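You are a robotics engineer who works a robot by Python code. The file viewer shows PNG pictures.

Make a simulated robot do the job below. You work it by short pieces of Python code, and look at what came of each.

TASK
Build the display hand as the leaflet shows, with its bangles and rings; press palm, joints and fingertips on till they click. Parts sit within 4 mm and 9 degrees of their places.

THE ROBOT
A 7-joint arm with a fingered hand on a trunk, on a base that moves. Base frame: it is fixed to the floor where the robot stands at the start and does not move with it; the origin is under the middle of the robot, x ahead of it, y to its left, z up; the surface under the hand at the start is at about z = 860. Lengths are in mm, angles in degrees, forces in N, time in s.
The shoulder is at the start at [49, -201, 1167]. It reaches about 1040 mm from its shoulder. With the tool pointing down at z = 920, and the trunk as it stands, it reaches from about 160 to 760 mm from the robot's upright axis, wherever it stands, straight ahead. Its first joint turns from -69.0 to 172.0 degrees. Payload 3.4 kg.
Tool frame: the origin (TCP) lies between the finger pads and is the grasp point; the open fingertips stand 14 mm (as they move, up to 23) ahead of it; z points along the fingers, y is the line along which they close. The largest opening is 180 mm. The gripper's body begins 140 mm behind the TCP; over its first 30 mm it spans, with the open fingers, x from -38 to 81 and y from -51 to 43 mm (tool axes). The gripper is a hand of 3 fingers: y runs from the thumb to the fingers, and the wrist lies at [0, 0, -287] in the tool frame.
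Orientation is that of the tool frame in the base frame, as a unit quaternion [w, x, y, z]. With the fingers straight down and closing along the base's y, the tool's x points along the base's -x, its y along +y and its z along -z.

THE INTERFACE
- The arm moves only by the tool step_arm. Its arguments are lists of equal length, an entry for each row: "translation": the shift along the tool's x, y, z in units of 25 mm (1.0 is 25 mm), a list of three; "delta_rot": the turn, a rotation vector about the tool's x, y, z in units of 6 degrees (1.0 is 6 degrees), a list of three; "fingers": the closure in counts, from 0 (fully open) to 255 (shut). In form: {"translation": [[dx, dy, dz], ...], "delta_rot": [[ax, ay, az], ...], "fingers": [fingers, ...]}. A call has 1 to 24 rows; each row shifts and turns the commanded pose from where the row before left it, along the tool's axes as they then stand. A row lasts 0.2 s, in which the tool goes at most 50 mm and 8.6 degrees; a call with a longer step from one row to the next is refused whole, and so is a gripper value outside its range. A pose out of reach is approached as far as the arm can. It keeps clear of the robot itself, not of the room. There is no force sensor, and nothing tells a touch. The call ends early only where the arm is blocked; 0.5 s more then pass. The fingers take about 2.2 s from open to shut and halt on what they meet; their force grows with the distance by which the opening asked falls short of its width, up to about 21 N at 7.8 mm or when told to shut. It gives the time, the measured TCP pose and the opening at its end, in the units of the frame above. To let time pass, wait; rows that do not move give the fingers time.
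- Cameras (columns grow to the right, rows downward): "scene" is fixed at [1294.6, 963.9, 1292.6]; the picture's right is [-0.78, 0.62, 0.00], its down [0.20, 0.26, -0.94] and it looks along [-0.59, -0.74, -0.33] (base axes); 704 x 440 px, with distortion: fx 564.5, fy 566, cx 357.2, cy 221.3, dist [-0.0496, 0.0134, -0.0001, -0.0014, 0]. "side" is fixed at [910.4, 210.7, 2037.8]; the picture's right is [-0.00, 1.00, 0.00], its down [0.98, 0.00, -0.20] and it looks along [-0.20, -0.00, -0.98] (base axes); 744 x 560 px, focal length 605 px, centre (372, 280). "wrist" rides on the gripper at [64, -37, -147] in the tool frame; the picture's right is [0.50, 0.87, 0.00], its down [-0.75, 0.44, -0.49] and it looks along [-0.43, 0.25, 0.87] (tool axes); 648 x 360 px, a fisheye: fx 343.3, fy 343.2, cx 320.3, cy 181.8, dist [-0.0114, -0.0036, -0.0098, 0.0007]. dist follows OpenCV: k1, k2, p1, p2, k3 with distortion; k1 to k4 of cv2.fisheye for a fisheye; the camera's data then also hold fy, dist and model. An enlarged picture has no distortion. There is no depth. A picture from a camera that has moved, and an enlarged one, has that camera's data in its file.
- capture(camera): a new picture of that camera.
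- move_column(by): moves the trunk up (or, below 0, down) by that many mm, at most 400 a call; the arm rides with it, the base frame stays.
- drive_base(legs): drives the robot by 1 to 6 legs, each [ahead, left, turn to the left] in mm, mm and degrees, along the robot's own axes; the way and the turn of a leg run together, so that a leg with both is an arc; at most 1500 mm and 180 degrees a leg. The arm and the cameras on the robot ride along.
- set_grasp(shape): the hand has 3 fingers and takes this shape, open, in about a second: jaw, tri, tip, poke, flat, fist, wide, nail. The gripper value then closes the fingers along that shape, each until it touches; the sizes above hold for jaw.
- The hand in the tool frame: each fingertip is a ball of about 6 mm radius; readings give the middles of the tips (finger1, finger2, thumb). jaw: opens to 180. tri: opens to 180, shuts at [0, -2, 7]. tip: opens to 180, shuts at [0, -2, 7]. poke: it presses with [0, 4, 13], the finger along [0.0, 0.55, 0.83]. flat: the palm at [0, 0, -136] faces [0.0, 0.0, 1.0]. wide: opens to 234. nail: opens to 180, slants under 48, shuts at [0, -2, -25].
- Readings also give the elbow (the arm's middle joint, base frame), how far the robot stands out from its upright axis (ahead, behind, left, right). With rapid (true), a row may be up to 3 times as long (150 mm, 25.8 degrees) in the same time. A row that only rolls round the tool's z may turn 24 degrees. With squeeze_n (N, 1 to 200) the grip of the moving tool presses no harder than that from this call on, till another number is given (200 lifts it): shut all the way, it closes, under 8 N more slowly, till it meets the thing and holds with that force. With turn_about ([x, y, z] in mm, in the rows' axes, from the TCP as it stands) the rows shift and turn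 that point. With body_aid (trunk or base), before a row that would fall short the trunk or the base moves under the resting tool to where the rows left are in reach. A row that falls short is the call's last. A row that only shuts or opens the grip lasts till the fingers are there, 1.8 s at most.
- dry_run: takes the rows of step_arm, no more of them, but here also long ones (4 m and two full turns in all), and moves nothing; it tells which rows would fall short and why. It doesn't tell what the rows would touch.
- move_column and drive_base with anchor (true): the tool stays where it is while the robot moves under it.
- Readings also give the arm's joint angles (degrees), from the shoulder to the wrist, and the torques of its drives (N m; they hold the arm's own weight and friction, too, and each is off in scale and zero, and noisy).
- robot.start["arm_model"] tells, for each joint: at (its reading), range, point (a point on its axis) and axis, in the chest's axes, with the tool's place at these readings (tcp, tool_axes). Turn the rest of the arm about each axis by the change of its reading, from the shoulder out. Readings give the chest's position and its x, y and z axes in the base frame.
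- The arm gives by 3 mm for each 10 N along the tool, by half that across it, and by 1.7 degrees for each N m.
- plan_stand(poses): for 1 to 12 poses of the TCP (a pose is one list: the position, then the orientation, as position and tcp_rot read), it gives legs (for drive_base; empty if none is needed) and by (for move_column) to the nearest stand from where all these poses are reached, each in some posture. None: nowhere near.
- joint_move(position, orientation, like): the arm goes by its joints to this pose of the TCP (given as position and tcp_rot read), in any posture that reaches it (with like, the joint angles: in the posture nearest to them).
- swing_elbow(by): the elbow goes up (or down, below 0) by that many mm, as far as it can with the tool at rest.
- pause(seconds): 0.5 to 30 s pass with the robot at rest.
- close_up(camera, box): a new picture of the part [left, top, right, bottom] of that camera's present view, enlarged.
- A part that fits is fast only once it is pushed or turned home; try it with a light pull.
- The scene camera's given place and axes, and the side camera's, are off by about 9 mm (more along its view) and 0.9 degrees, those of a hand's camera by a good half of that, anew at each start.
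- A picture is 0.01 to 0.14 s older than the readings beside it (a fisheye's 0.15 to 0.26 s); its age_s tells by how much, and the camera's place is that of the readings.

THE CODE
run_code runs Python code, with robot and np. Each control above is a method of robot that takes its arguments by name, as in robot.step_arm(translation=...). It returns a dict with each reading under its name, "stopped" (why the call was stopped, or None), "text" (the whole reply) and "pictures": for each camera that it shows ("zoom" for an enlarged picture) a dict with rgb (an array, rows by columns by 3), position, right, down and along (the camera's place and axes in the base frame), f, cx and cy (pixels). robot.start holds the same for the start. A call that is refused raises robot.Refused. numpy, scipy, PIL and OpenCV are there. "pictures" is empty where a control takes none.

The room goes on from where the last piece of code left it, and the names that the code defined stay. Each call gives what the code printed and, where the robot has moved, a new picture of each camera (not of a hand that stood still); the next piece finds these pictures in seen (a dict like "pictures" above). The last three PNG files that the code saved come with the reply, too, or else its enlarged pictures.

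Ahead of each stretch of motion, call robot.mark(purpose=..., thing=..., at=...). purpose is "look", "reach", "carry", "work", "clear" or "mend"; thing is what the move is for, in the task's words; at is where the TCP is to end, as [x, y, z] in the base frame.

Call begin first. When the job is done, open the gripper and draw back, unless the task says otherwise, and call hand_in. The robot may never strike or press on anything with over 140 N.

Request:
begin()

```text
The code runs in /workdir/runs/start0.
t: 0.0
position: [442.2, 38.1, 1141.1]
tcp_rot: [-0.001, 0.0, 1.0, 0.002]
finger_gap: 180.0
shape: jaw
fingertips: [[83.1, 48.0, 6.9], [-82.7, 48.1, 7.2], [-0.5, -96.0, 7.1]]
joint angles: [113.6, 17.4, -73.6, 89.3, -71.9, 111.2, 167.9]
joint torques: [22.13, -0.74, 7.66, -2.44, 0.55, 0.21, -0.05]
elbow: [400.8, -286.1, 1294.4]
trunk travel left (down, up): [-275.0, 267.0]
robot x, y, heading: [0.8, 2.0, -0.1]
stands out: [553.0, 256.0, 239.0, 366.0]
chest position: [33.1, -3.2, 1168.2]
chest axes: [[0.995, 0.0002, -0.0994], [0.0, 1.0, 0.0025], [0.0994, -0.0025, 0.995]]
at 0 s; pictures: scene, wrist, side
```

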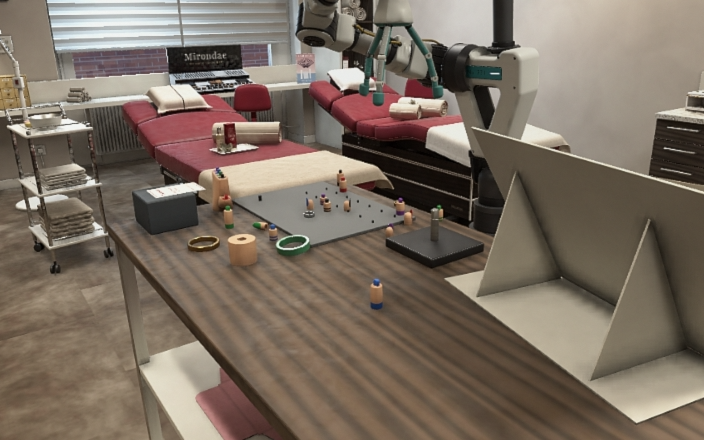

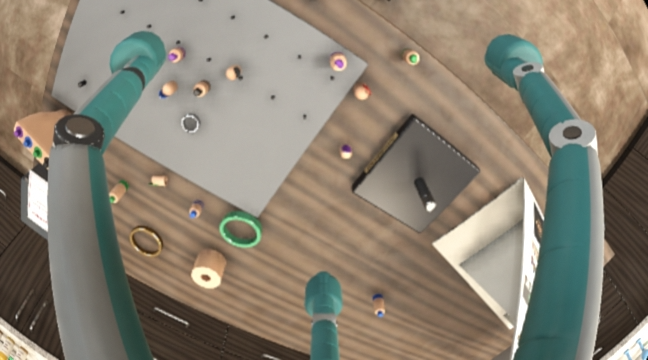

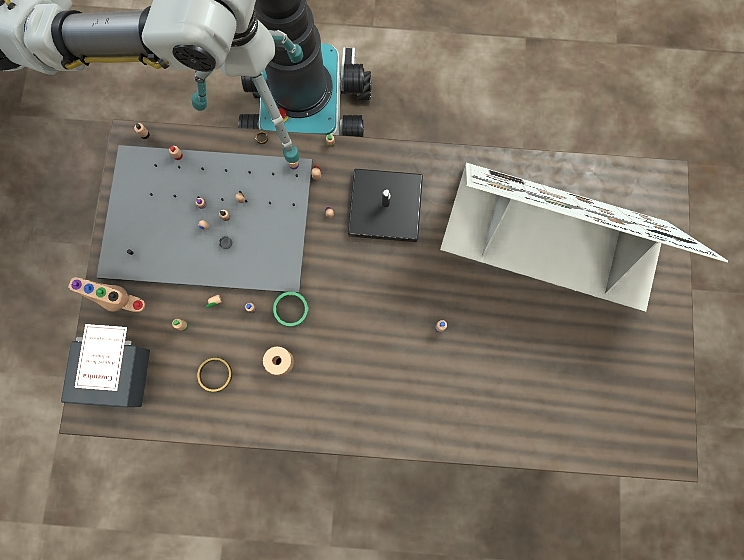

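```python
from PIL import Image
import os, json
print(os.getcwd())
print({k:(v if k!='pictures' else None) for k,v in robot.start.items() if k not in('text',)})
def save(p,name):
    Image.fromarray(np.asarray(p['rgb']).astype(np.uint8)).save(name)
for k,p in robot.start['pictures'].items():
    print(k,{a:b for a,b in p.items() if a!='rgb'}, p['rgb'].shape)
r=robot.close_up(camera='side',box=[60,110,360,335])
z=r['pictures']['zoom']; print({a:b for a,b in z.items() if a!='rgb'}, z['rgb'].shape); save(z,'a.png')
r=robot.close_up(camera='side',box=[440,140,740,365])
save(r['pictures']['zoom'],'b.png')
r=robot.close_up(camera='scene',box=[120,140,440,340])
save(r['pictures']['zoom'],'c.png')
```

```text
/workdir/runs/start0
{'stopped': None, 't': 0.0, 'position': [442.2, 38.1, 1141.1], 'tcp_rot': [-0.001, 0.0, 1.0, 0.002], 'finger_gap': 180.0, 'shape': 'jaw', 'fingertips': [[83.1, 48.0, 6.9], [-82.7, 48.1, 7.2], [-0.5, -96.0, 7.1]], 'joint angles': [113.6, 17.4, -73.6, 89.3, -71.9, 111.2, 167.9], 'joint torques': [22.13, -0.74, 7.66, -2.44, 0.55, 0.21, -0.05], 'elbow': [400.8, -286.1, 1294.4], 'trunk travel left (down, up)': [-275.0, 267.0], 'robot x, y, heading': [0.8, 2.0, -0.1], 'stands out': [553.0, 256.0, 239.0, 366.0], 'chest position': [33.1, -3.2, 1168.2], 'chest axes': [[0.995, 0.0002, -0.0994], [0.0, 1.0, 0.0025], [0.0994, -0.0025, 0.995]], 'pictures': None, 'arm_model': {'at': [113.6, 17.39, -73.61, 89.34, -71.91, 111.19, 167.85], 'range': [[-66.0, 170.0], [-23.0, 147.0], [-147.0, 147.0], [2.0, 144.0], [-164.0, 164.0], [-115.0, 115.0], [-172.0, 172.0]], 'point': [[15.6, -123.2, 0.6], [15.6, -198.1, 0.8], [116.4, -232.5, 45.3], [356.3, -283.4, 161.2], [402.3, -189.5, 216.2], [376.1, 44.9, 300.4], [381.7, 44.7, 245.7]], 'axis': [[-0.0002, -1.0, 0.0025], [0.4037,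 -0.0023, -0.9149], [0.873, -0.2981, 0.3859], [-0.4645, -0.2671, 0.8443], [0.1586, 0.9129, 0.3761], [-0.9724, 0.2104, -0.1006], [0.1021, -0.0039, -0.9948]], 'slides': [False, False, False, False, False, False, False], 'tcp': [405.4, 43.8, 14.7], 'tool_axes': [[-0.9948, 0.0, -0.1021], [0.0004, 1.0, -0.0039], [0.1021, -0.0039, -0.9948]]}}
scene {'position': array([1294.6,  963.9, 1292.6]), 'right': array([-0.7818,  0.6235,  0.    ]), 'down': array([ 0.2042,  0.256 , -0.9449]), 'along': array([-0.5892, -0.7387, -0.3274]), 'f': 564.5, 'cx': 357.2, 'cy': 221.3, 'fy': 566.0, 'dist': array([-0.0496,  0.0134, -0.0001, -0.0014,  0.    ]), 'model': 'radial', 'age_s': 0.05} (440, 704, 3)
wrist {'position': array([ 378.3,    2.1, 1288.2]), 'right': array([-0.4992,  0.8664,  0.0025]), 'down': array([0.7549, 0.4336, 0.4921]), 'along': array([ 0.4253,  0.2475, -0.8705]), 'f': 343.3, 'cx': 320.3, 'cy': 181.8, 'fy': 343.2, 'dist': array([-0.0114, -0.0036, -0.0098,  0.0007]), 'model': 'fisheye', 'age_s': 0.223} (360, 648, 3)
side {'position': array([ 910.4,  210.7, 2037.8]), 'right': array([-0.0038,  1.    ,  0.    ]), 'down': array([ 0.9792,  0.0037, -0.2027]), 'along': array([-2.027e-01, -8.000e-04, -9.792e-01]), 'f': 605.2, 'cx': 372.0, 'cy': 280.0, 'age_s': 0.024} (560, 744, 3)
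{'position': array([ 910.4,  210.7, 2037.8]), 'right': array([-0.0038,  1.    ,  0.    ]), 'down': array([ 0.9792,  0.0037, -0.2027]), 'along': array([-2.027e-01, -8.000e-04, -9.792e-01]), 'f': 1501.0, 'cx': 773.8, 'cy': 422.6, 'age_s': 0.024} (560, 744, 3)
at 0 s; pictures: a.png, b.png, c.png
```

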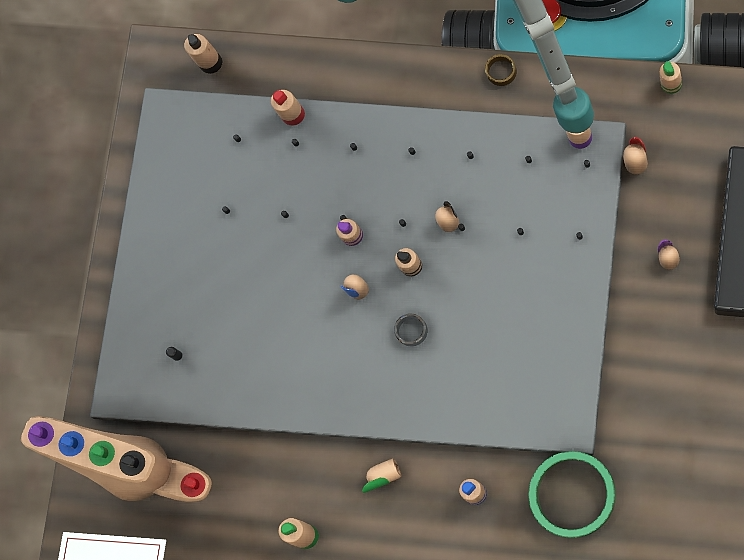

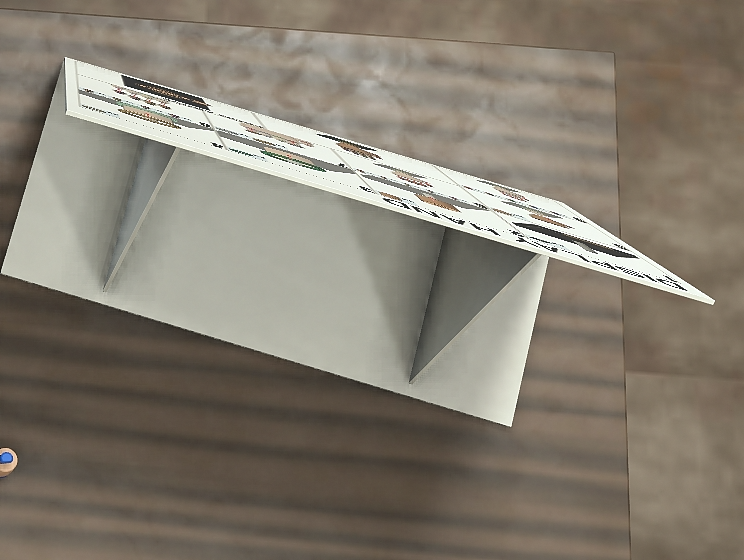

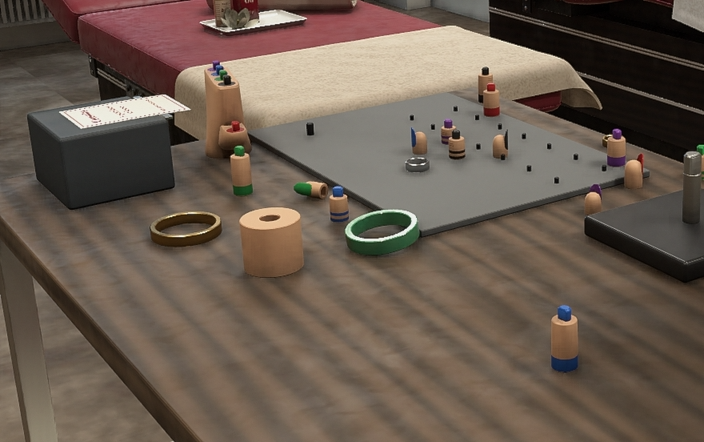

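```python
import cv2
def zoom(cam,box,name=None):
    r=robot.close_up(camera=cam,box=[int(b) for b in box]); z=r['pictures']['zoom']
    if name: save(z,name)
    return z
def ray(p,u,v):
    if p.get('model')=='fisheye':
        K=np.array([[p['f'],0,p['cx']],[0,p['fy'],p['cy']],[0,0,1]])
        q=cv2.fisheye.undistortPoints(np.array([[[u,v]]],float),K,np.array(p['dist'],float))[0,0]
    elif p.get('model')=='radial':
        K=np.array([[p['f'],0,p['cx']],[0,p['fy'],p['cy']],[0,0,1]])
        q=cv2.undistortPoints(np.array([[[u,v]]],float),K,np.array(p['dist'],float))[0,0]
    else:
        q=[(u-p['cx'])/p['f'],(v-p['cy'])/p.get('fy',p['f'])]
    d=np.array(p['along'])+q[0]*np.array(p['right'])+q[1]*np.array(p['down'])
    return np.array(p['position'],float),d/np.linalg.norm(d)
def proj(p,X):
    X=np.atleast_2d(np.array(X,float))-np.array(p['position'])
    c=np.stack([X@np.array(p['right']),X@np.array(p['down']),X@np.array(p['along'])],1)
    x=c[:,0]/c[:,2];y=c[:,1]/c[:,2]
    m=p.get('model')
    if m=='fisheye':
        r=np.hypot(c[:,0],c[:,1]);th=np.arctan2(r,c[:,2]);k=p['dist']
        td=th*(1+k[0]*th**2+k[1]*th**4+k[2]*th**6+k[3]*th**8);r=np.maximum(r,1e-9)
        x=td*c[:,0]/r;y=td*c[:,1]/r
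    elif m=='radial':
        k1,k2,p1,p2,k3=p['dist'];r2=x*x+y*y;g=1+k1*r2+k2*r2**2+k3*r2**3
        x,y=x*g+2*p1*x*y+p2*(r2+2*x*x),y*g+p1*(r2+2*y*y)+2*p2*x*y
    return np.stack([x*p['f']+p['cx'],y*p.get('fy',p['f'])+p['cy']],1)
def onz(p,u,v,z):
    o,d=ray(p,u,v);return o+d*(z-o[2])/d[2]
def tri(rays):
    A=np.zeros((3,3));b=np.zeros(3)
    for o,d in rays:
        M=np.eye(3)-np.outer(d,d);A+=M;b+=M@o
    X=np.linalg.solve(A,b)
    return X,[float(np.linalg.norm(np.cross(X-o,d))) for o,d in rays]
S0=robot.start['pictures']['side'];C0=robot.start['pictures']['scene'];W0=robot.start['pictures']['wrist']
zs=[zoom('side',[x,y,x+124,y+93]) for x,y in [(455,140),(540,160),(618,185)]]
print([(z['f'],z['cx'],z['cy']) for z in zs])
# corners in original px
def o2(u,v): return (440+u*300/744,140+v*225/560)
cor=np.float32([o2(714,303),o2(66,113),o2(65,57),o2(563,203)])
Wd,Hd=1500,1000
Hm=cv2.getPerspectiveTransform(np.float32([[0,0],[Wd,0],[Wd,Hd],[0,Hd]]),cor)
out=np.zeros((Hd,Wd,3),np.uint8)
for z in zs:
    s=z['f']/S0['f'];A=np.array([[s,0,z['cx']-s*372],[0,s,z['cy']-s*280],[0,0,1]])
    w=cv2.warpPerspective(z['rgb'],A@Hm,(Wd,Hd),flags=cv2.WARP_INVERSE_MAP|cv2.INTER_CUBIC)
    m=cv2.warpPerspective(np.ones(z['rgb'].shape[:2],np.uint8),A@Hm,(Wd,Hd),flags=cv2.WARP_INVERSE_MAP|cv2.INTER_NEAREST)>0
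    m=cv2.erode(m.astype(np.uint8),np.ones((5,5)))>0
    out[m]=w[m]
Image.fromarray(out).save('a.png')
```

```text
[(3631.4, -498.0, 841.0), (3631.4, -1008.0, 721.0), (3631.4, -1476.0, 571.0)]
at 0 s; pictures: a.png
```

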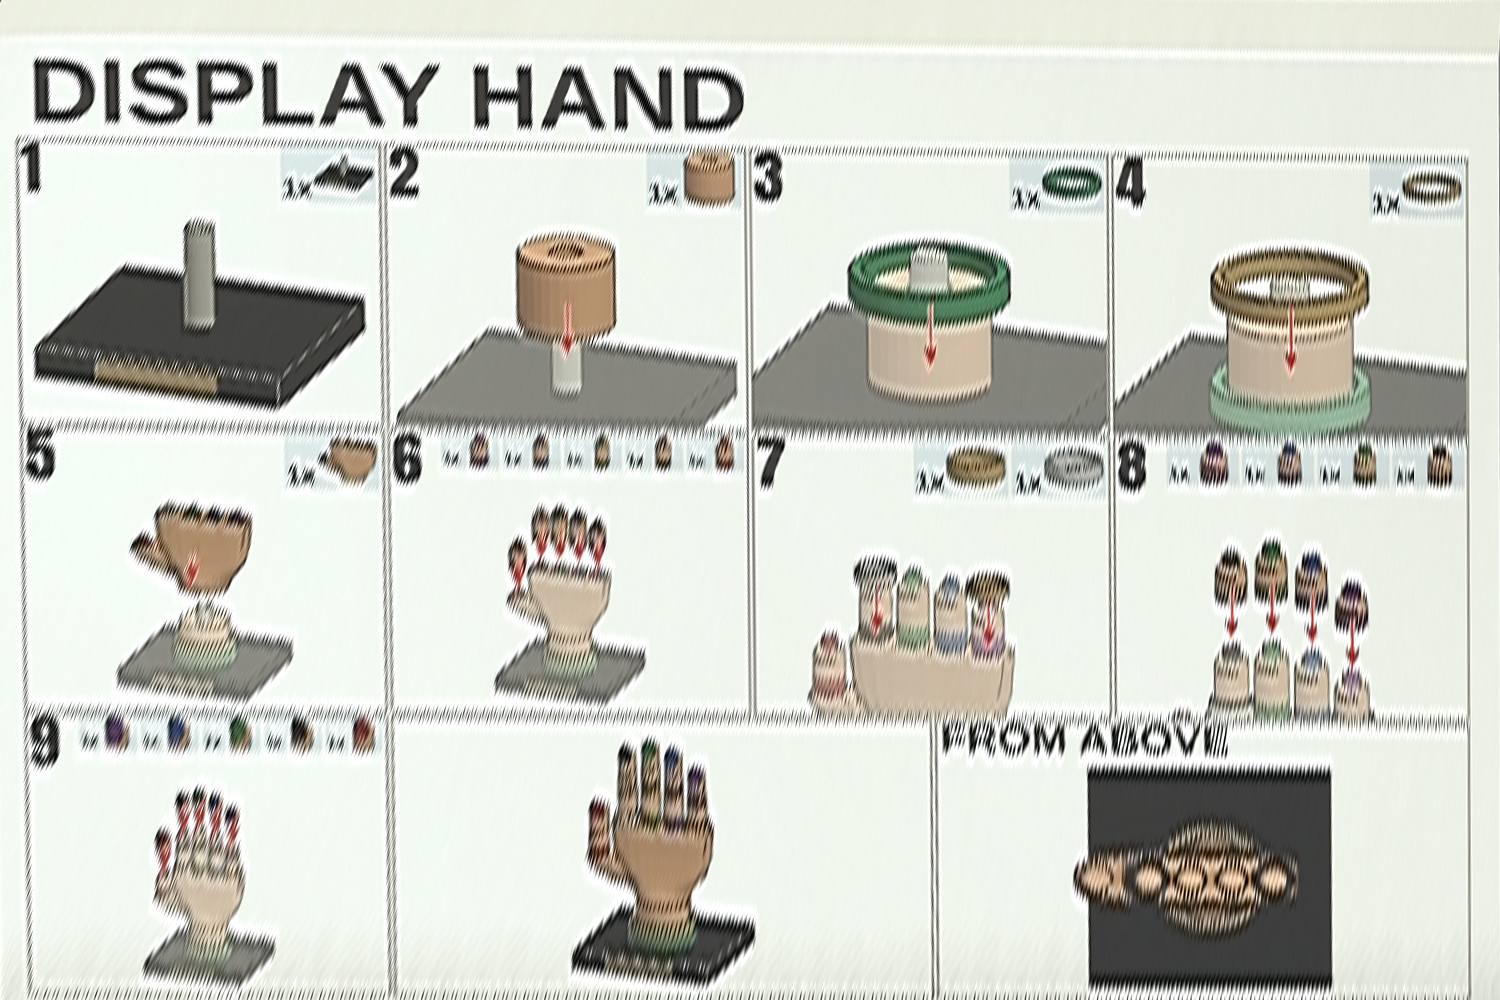

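```python
cor2=cor.copy()
Hm=cv2.getPerspectiveTransform(np.float32([[0,0],[1500,0],[1500,1000],[0,1000]]),cor)
def leaf(x0,y0,x1,y1,sc,n=12):
    T=np.array([[1/sc,0,x0],[0,1/sc,y0],[0,0,1]])
    c=cv2.perspectiveTransform(np.float32([[[(x0+x1)/2,(y0+y1)/2]]]),Hm)[0,0]
    w_,h_=int((x1-x0)*sc),int((y1-y0)*sc)
    acc=np.zeros((h_,w_,3));cnt=np.zeros((h_,w_,1))
    rng=np.random.default_rng(0)
    for i in range(n):
        ww=124+rng.integers(0,6);hh=int(ww*560/744)
        l=int(min(c[0]-ww/2+rng.integers(-8,8),744-ww));t=int(c[1]-hh/2+rng.integers(-8,8))
        z=zoom('side',[l,t,l+ww,t+hh])
        s=z['f']/S0['f'];A=np.array([[s,0,z['cx']-s*372],[0,s,z['cy']-s*280],[0,0,1]])
        w=cv2.warpPerspective(z['rgb'],A@Hm@T,(w_,h_),flags=cv2.WARP_INVERSE_MAP|cv2.INTER_CUBIC)
        m=cv2.warpPerspective(np.ones(z['rgb'].shape[:2],np.uint8),A@Hm@T,(w_,h_),flags=cv2.WARP_INVERSE_MAP|cv2.INTER_NEAREST)>0
        acc[m]+=w[m];cnt[m]+=1
    return (acc/np.maximum(cnt,1)).astype(np.uint8)
Image.fromarray(leaf(480,700,1480,1040,1.6)).save('a.png')
Image.fromarray(leaf(380,420,1480,730,1.5)).save('b.png')
Image.fromarray(leaf(0,420,400,1030,2)).save('c.png')
```

```text
at 0 s; pictures: a.png, b.png, c.png
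```

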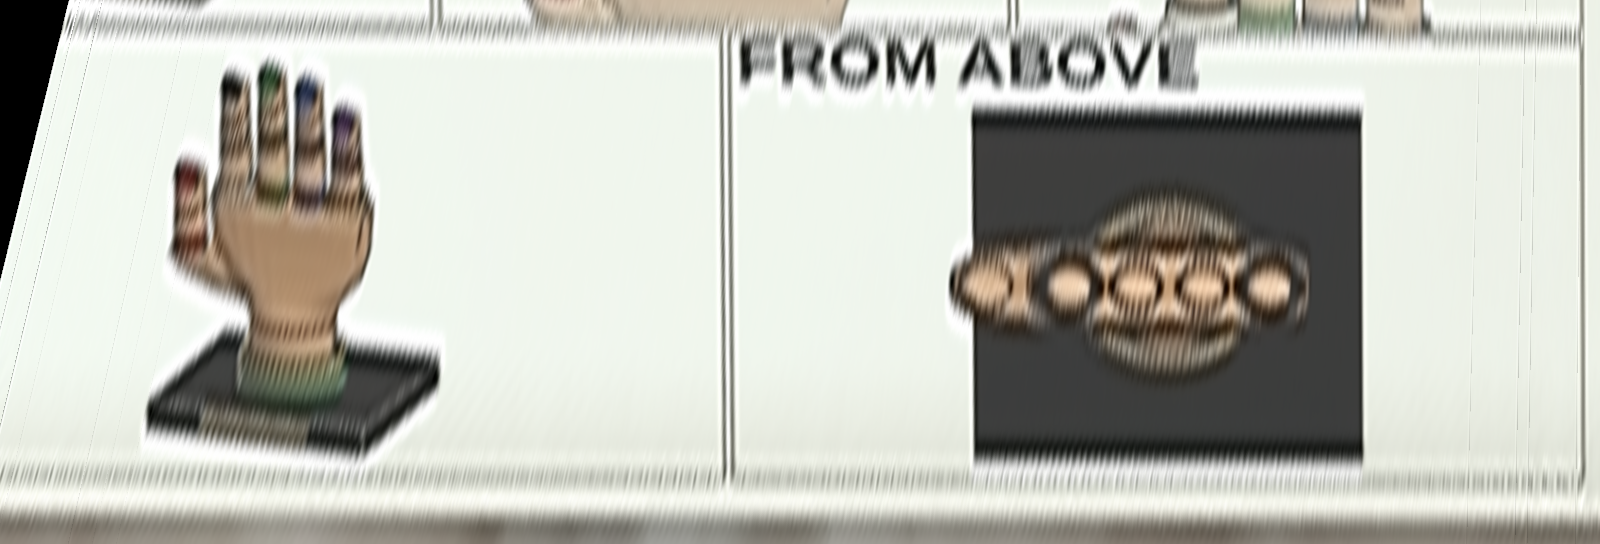

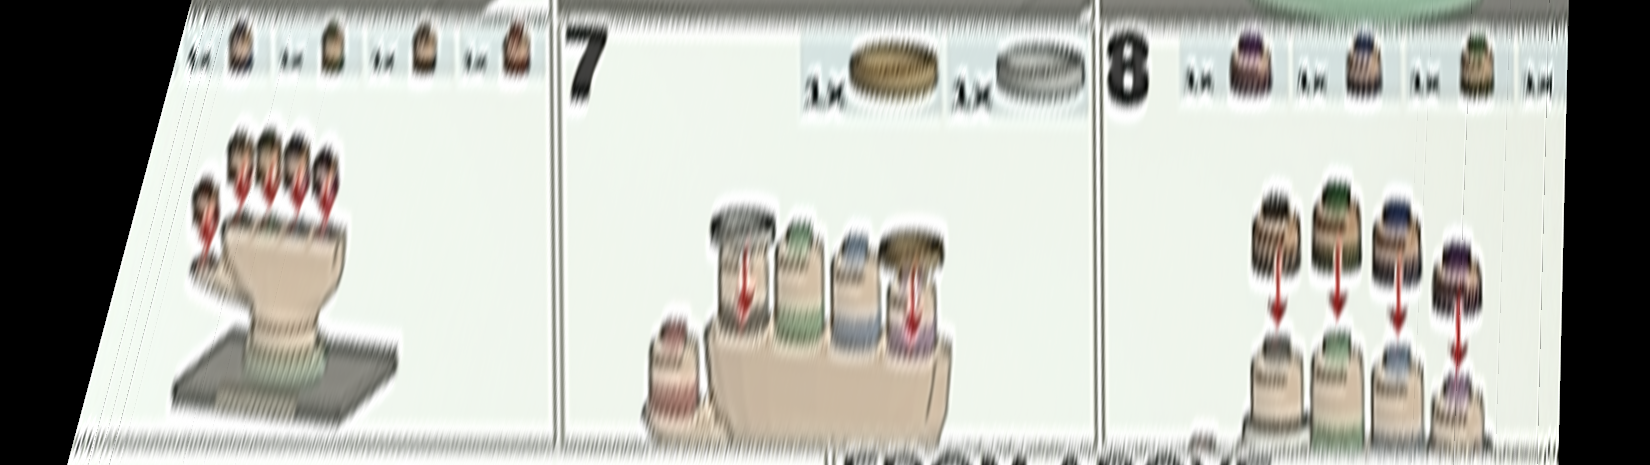

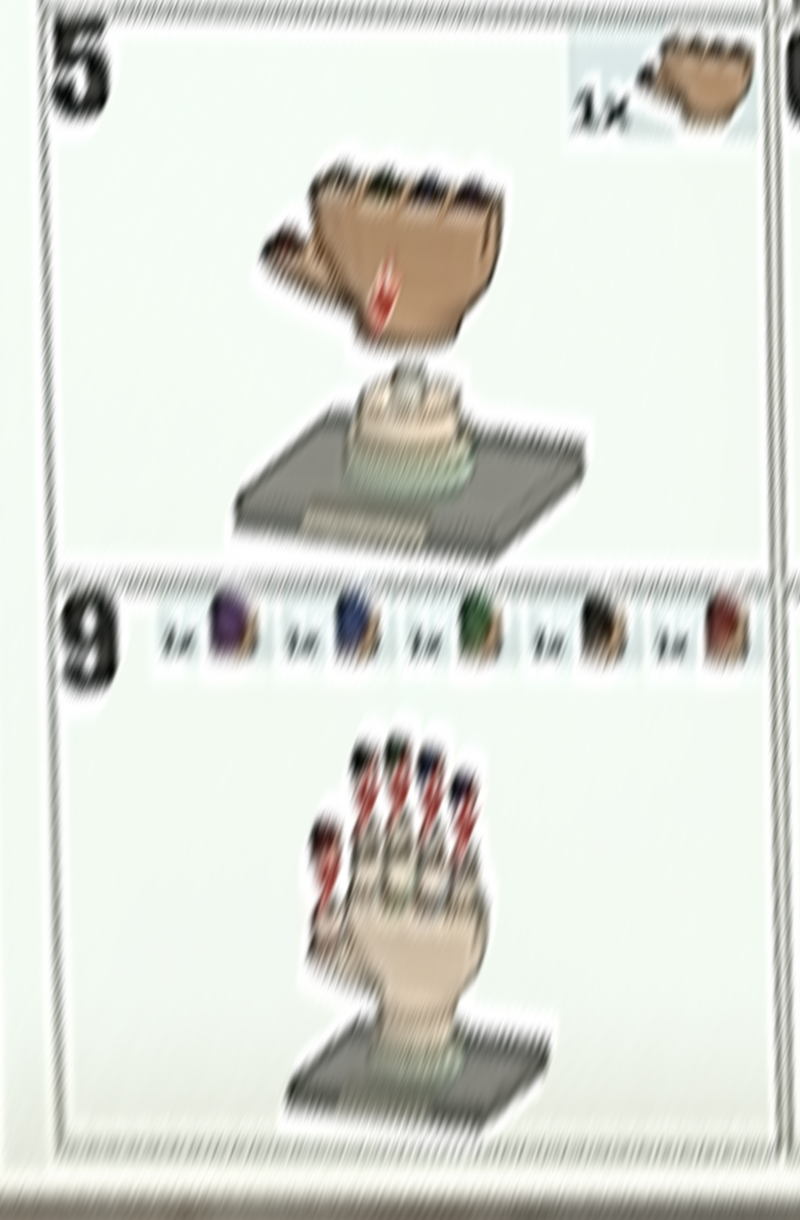

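```python
def zc(cam,u,v,w=None):
    W,H={'side':(744,560),'scene':(704,440),'wrist':(648,360)}[cam]
    w=w or W/6
    w=int(round(w));h=int(round(w*H/W))
    l=int(round(min(max(u-w/2,0),W-w)));t=int(round(min(max(v-h/2,0),H-h)))
    return zoom(cam,[l,t,l+w,t+h])
def up(z,s=2):
    return cv2.resize(z['rgb'],None,fx=s,fy=s,interpolation=cv2.INTER_CUBIC)
def sv(im,name): Image.fromarray(im).save(name)
sv(up(zc('side',110,300)),'a.png')
sv(up(zc('side',215,215)),'b.png')
sv(up(zc('side',385,205)),'c.png')
```

```text
at 0 s; pictures: a.png, b.png, c.png
```

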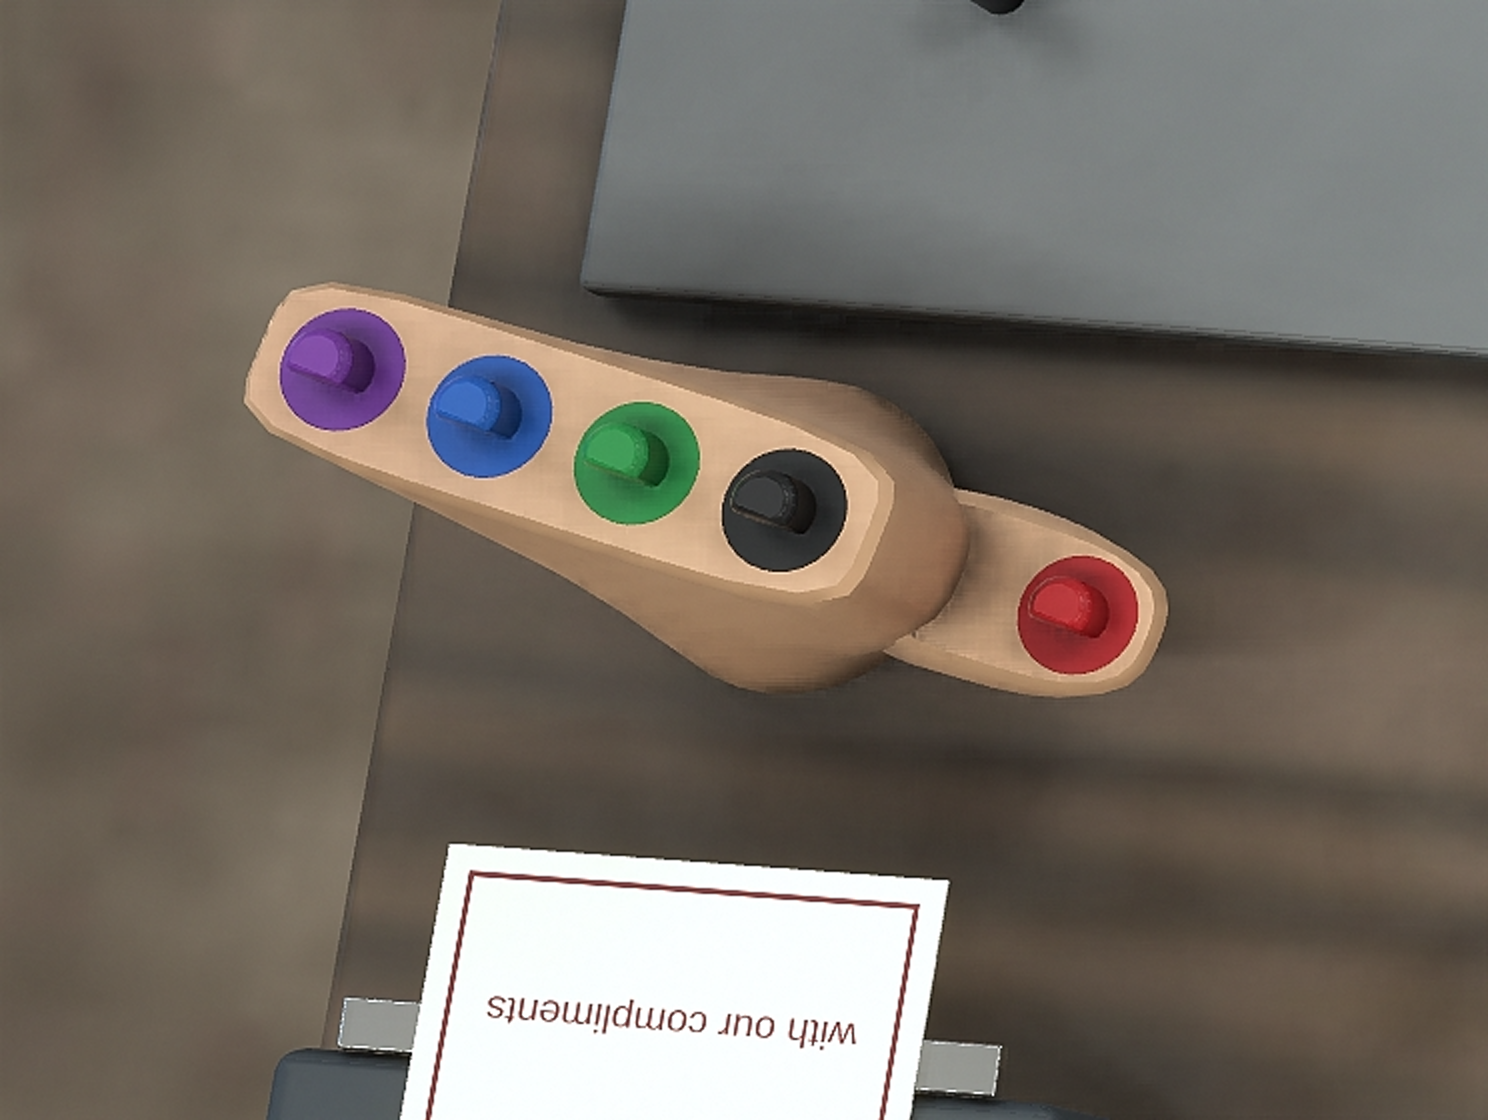

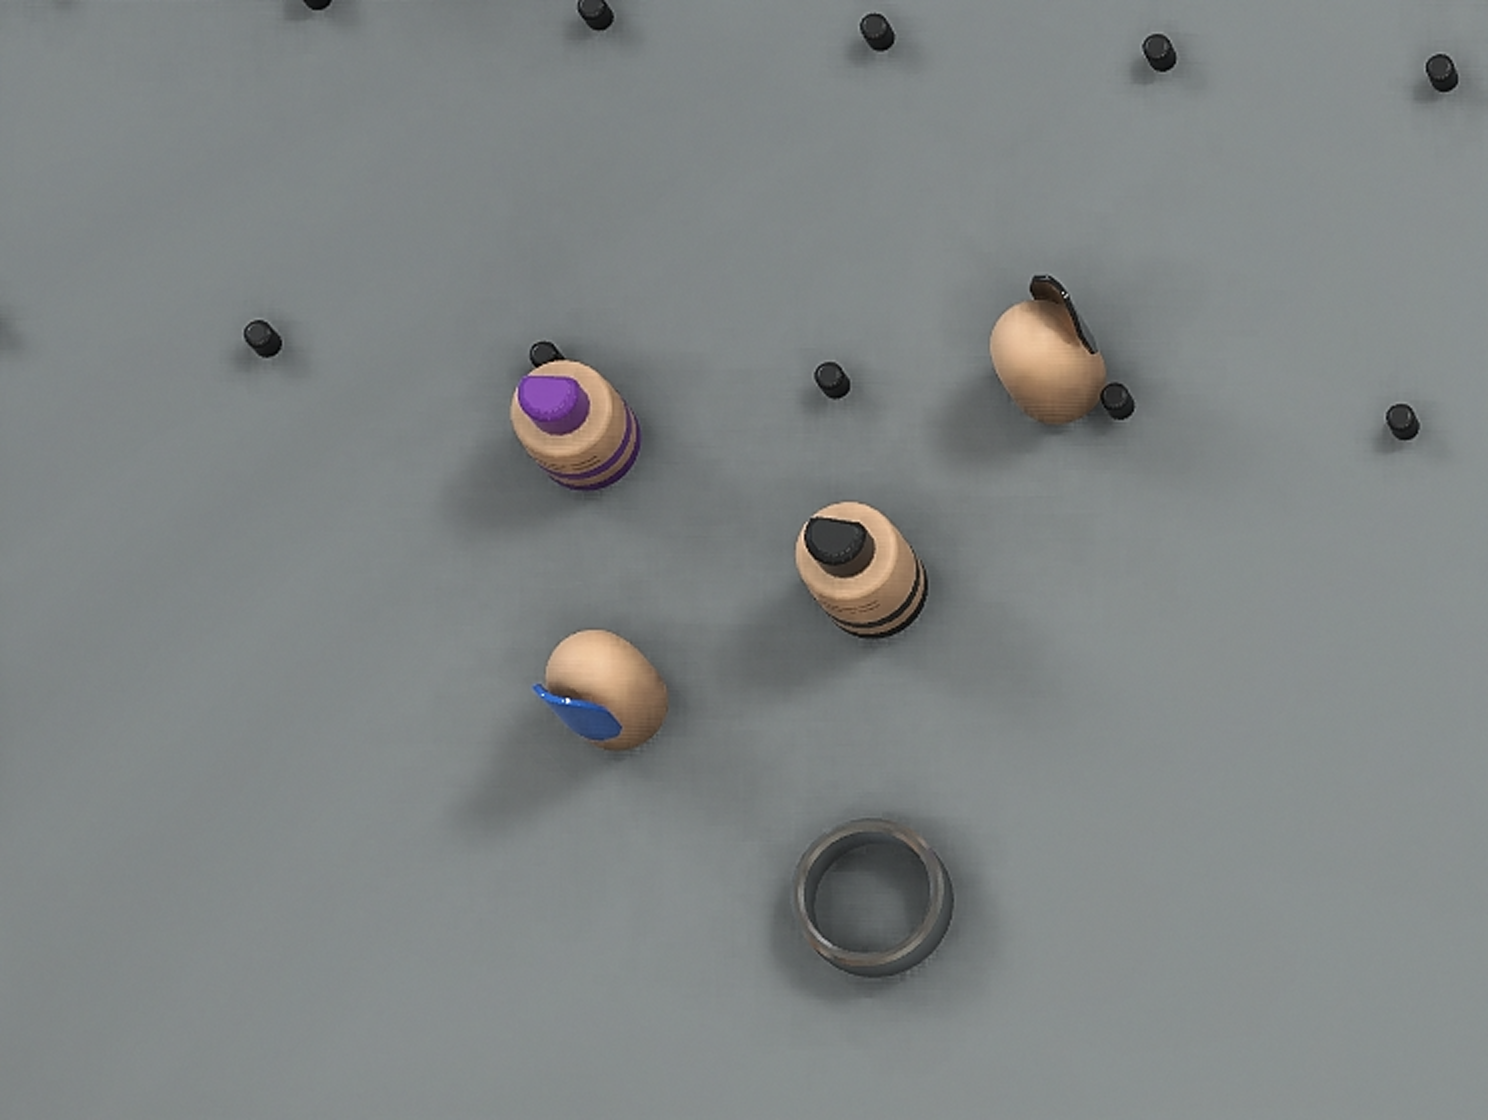

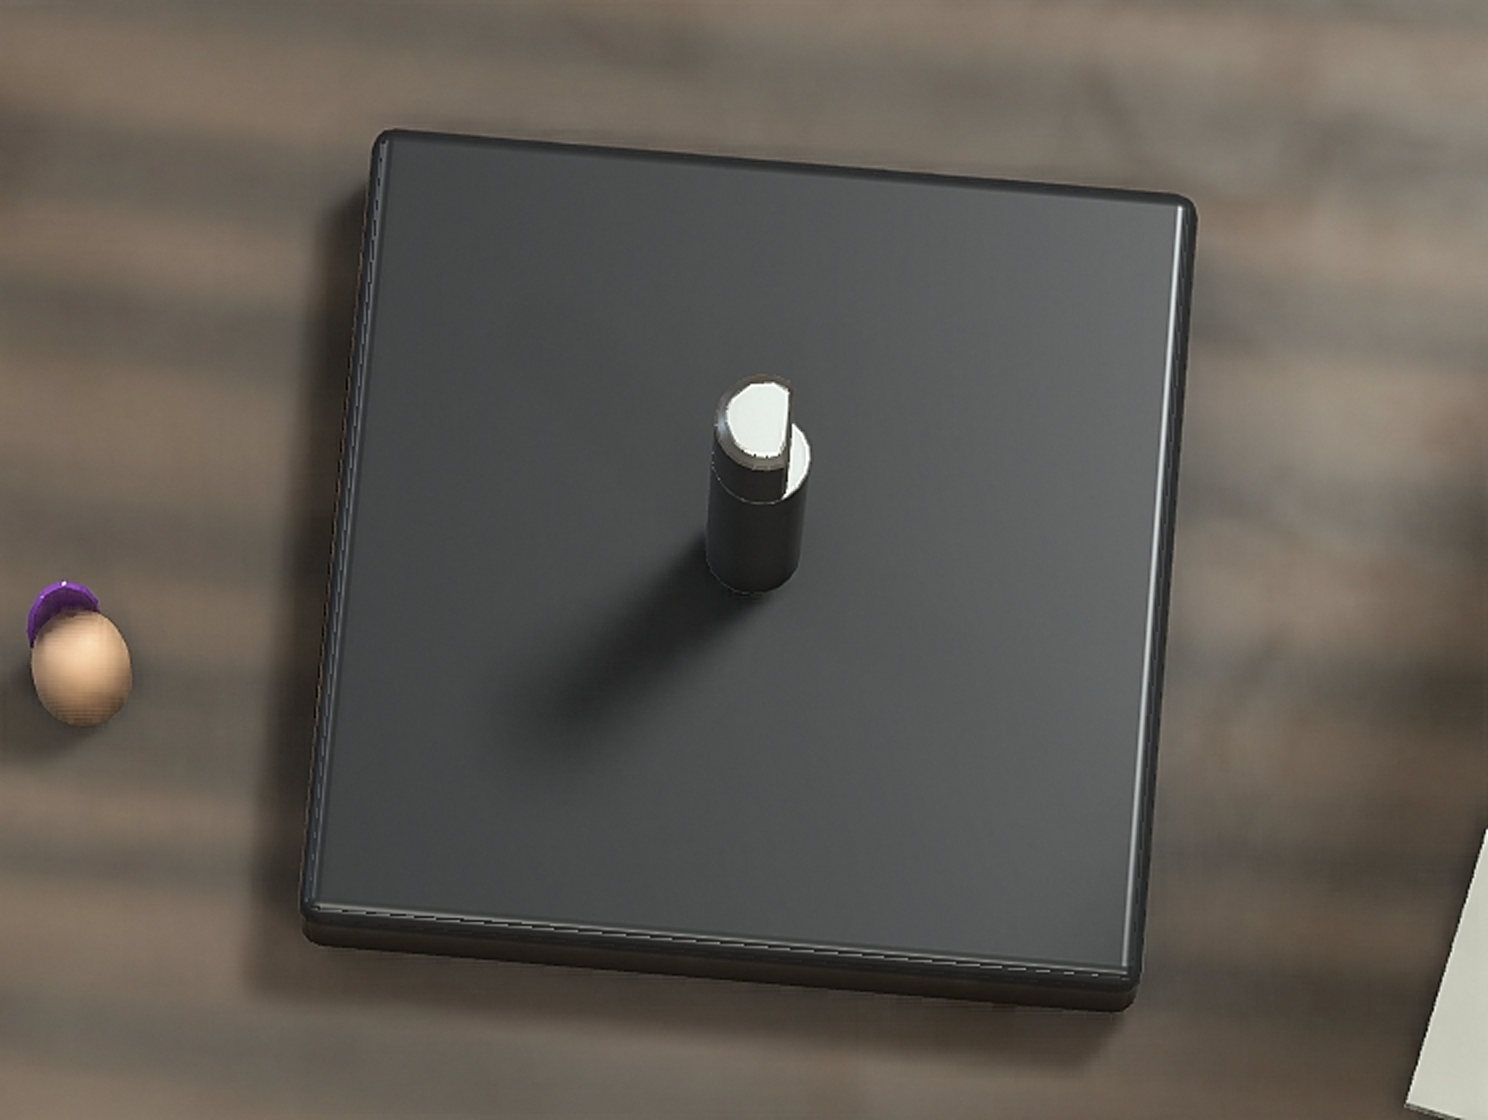

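```python
sv(up(zc('scene',245,205)),'a.png')
sv(up(zc('scene',335,195)),'b.png')
sv(up(zc('scene',425,225)),'c.png')
```

```text
at 0 s; pictures: a.png, b.png, c.png
```

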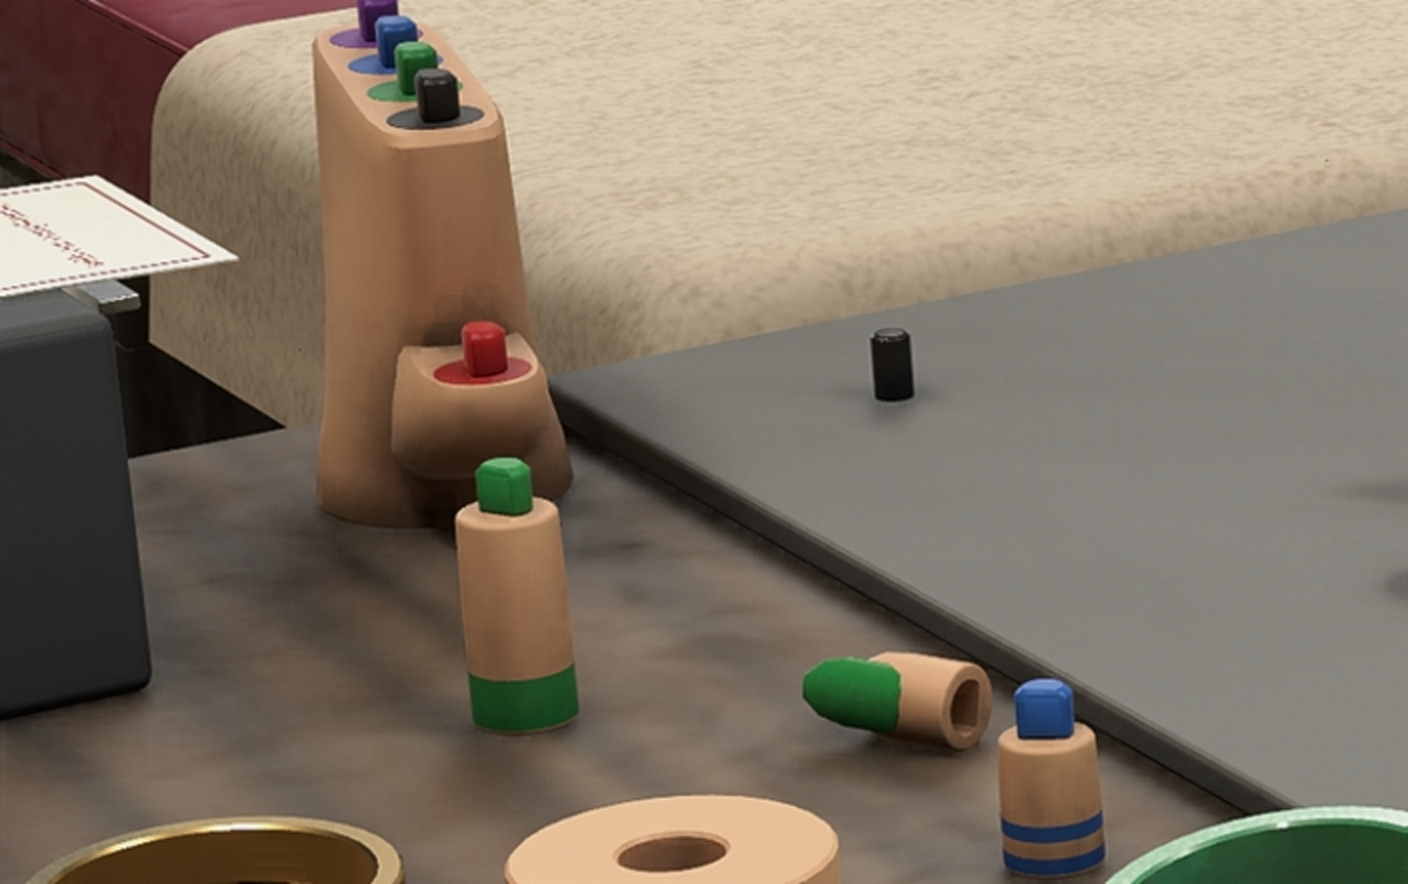

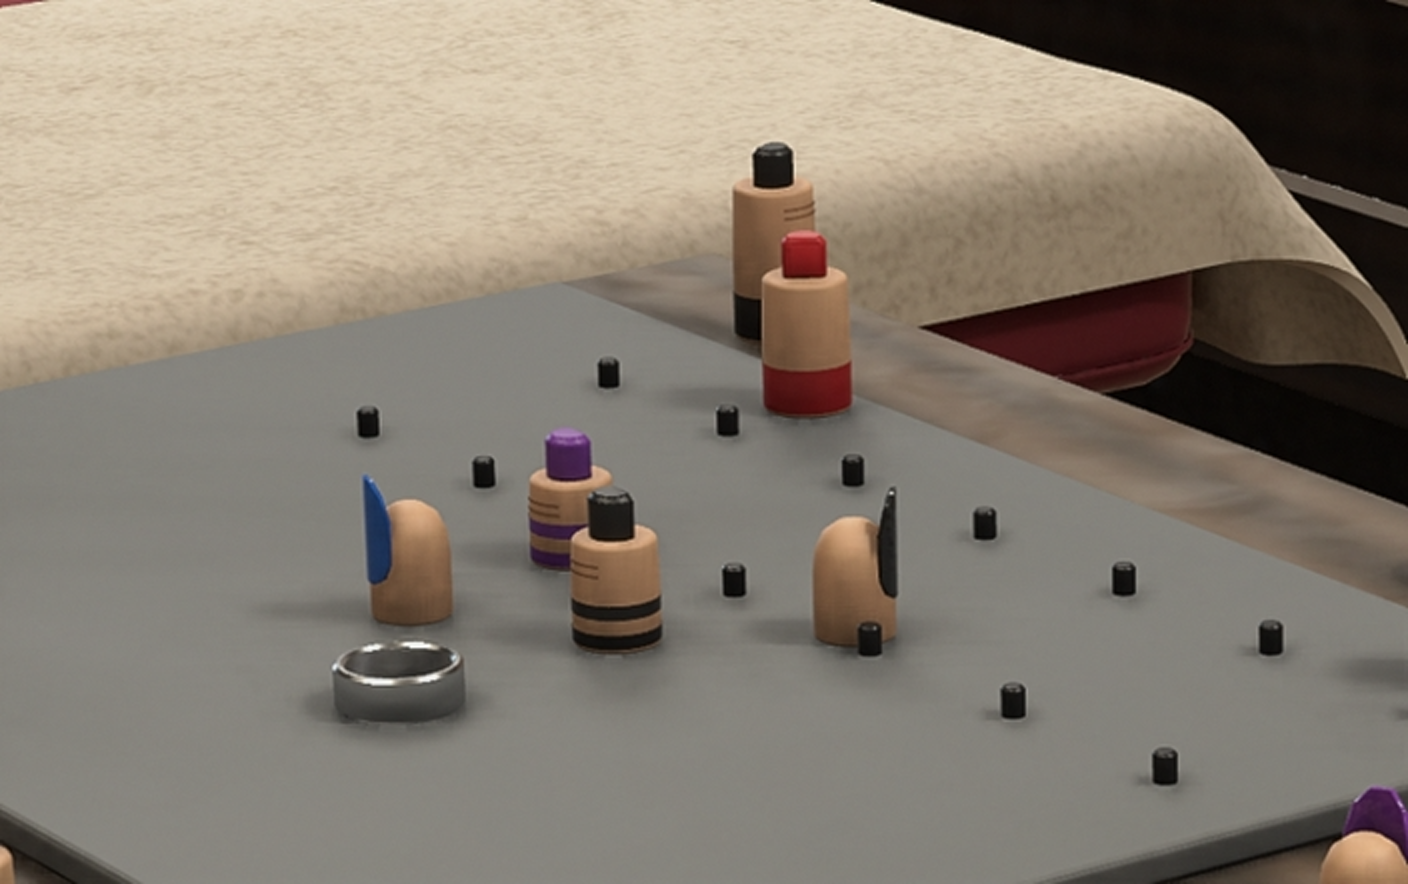

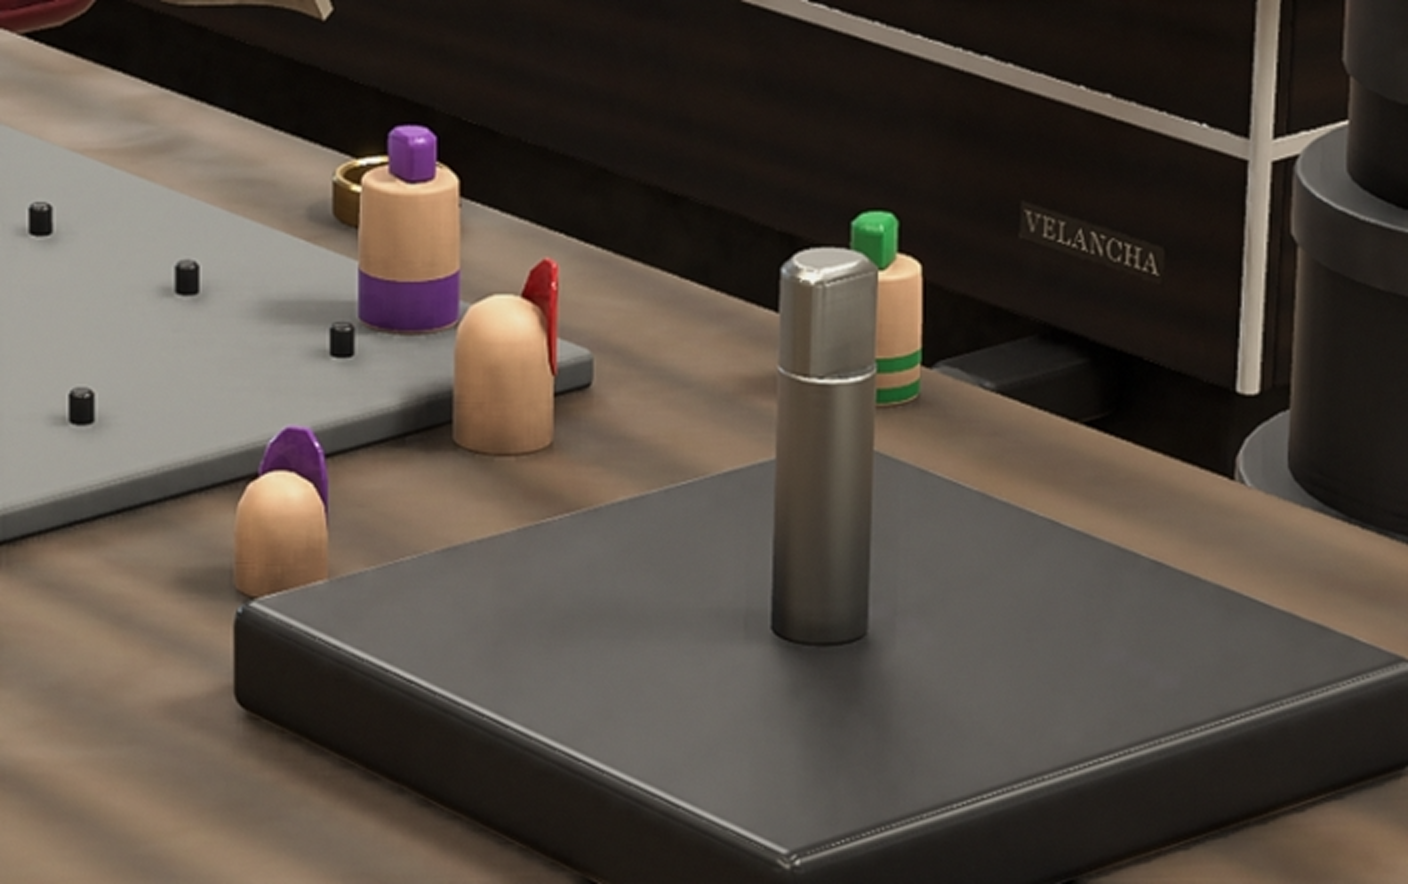

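```python
sv(up(zc('scene',400,60,200)),'a.png')
sv(up(zc('side',260,110,200)),'b.png')
sv(up(zc('wrist',324,180,648)),'c.png')
```

```text
at 0 s; pictures: a.png, b.png, c.png
```

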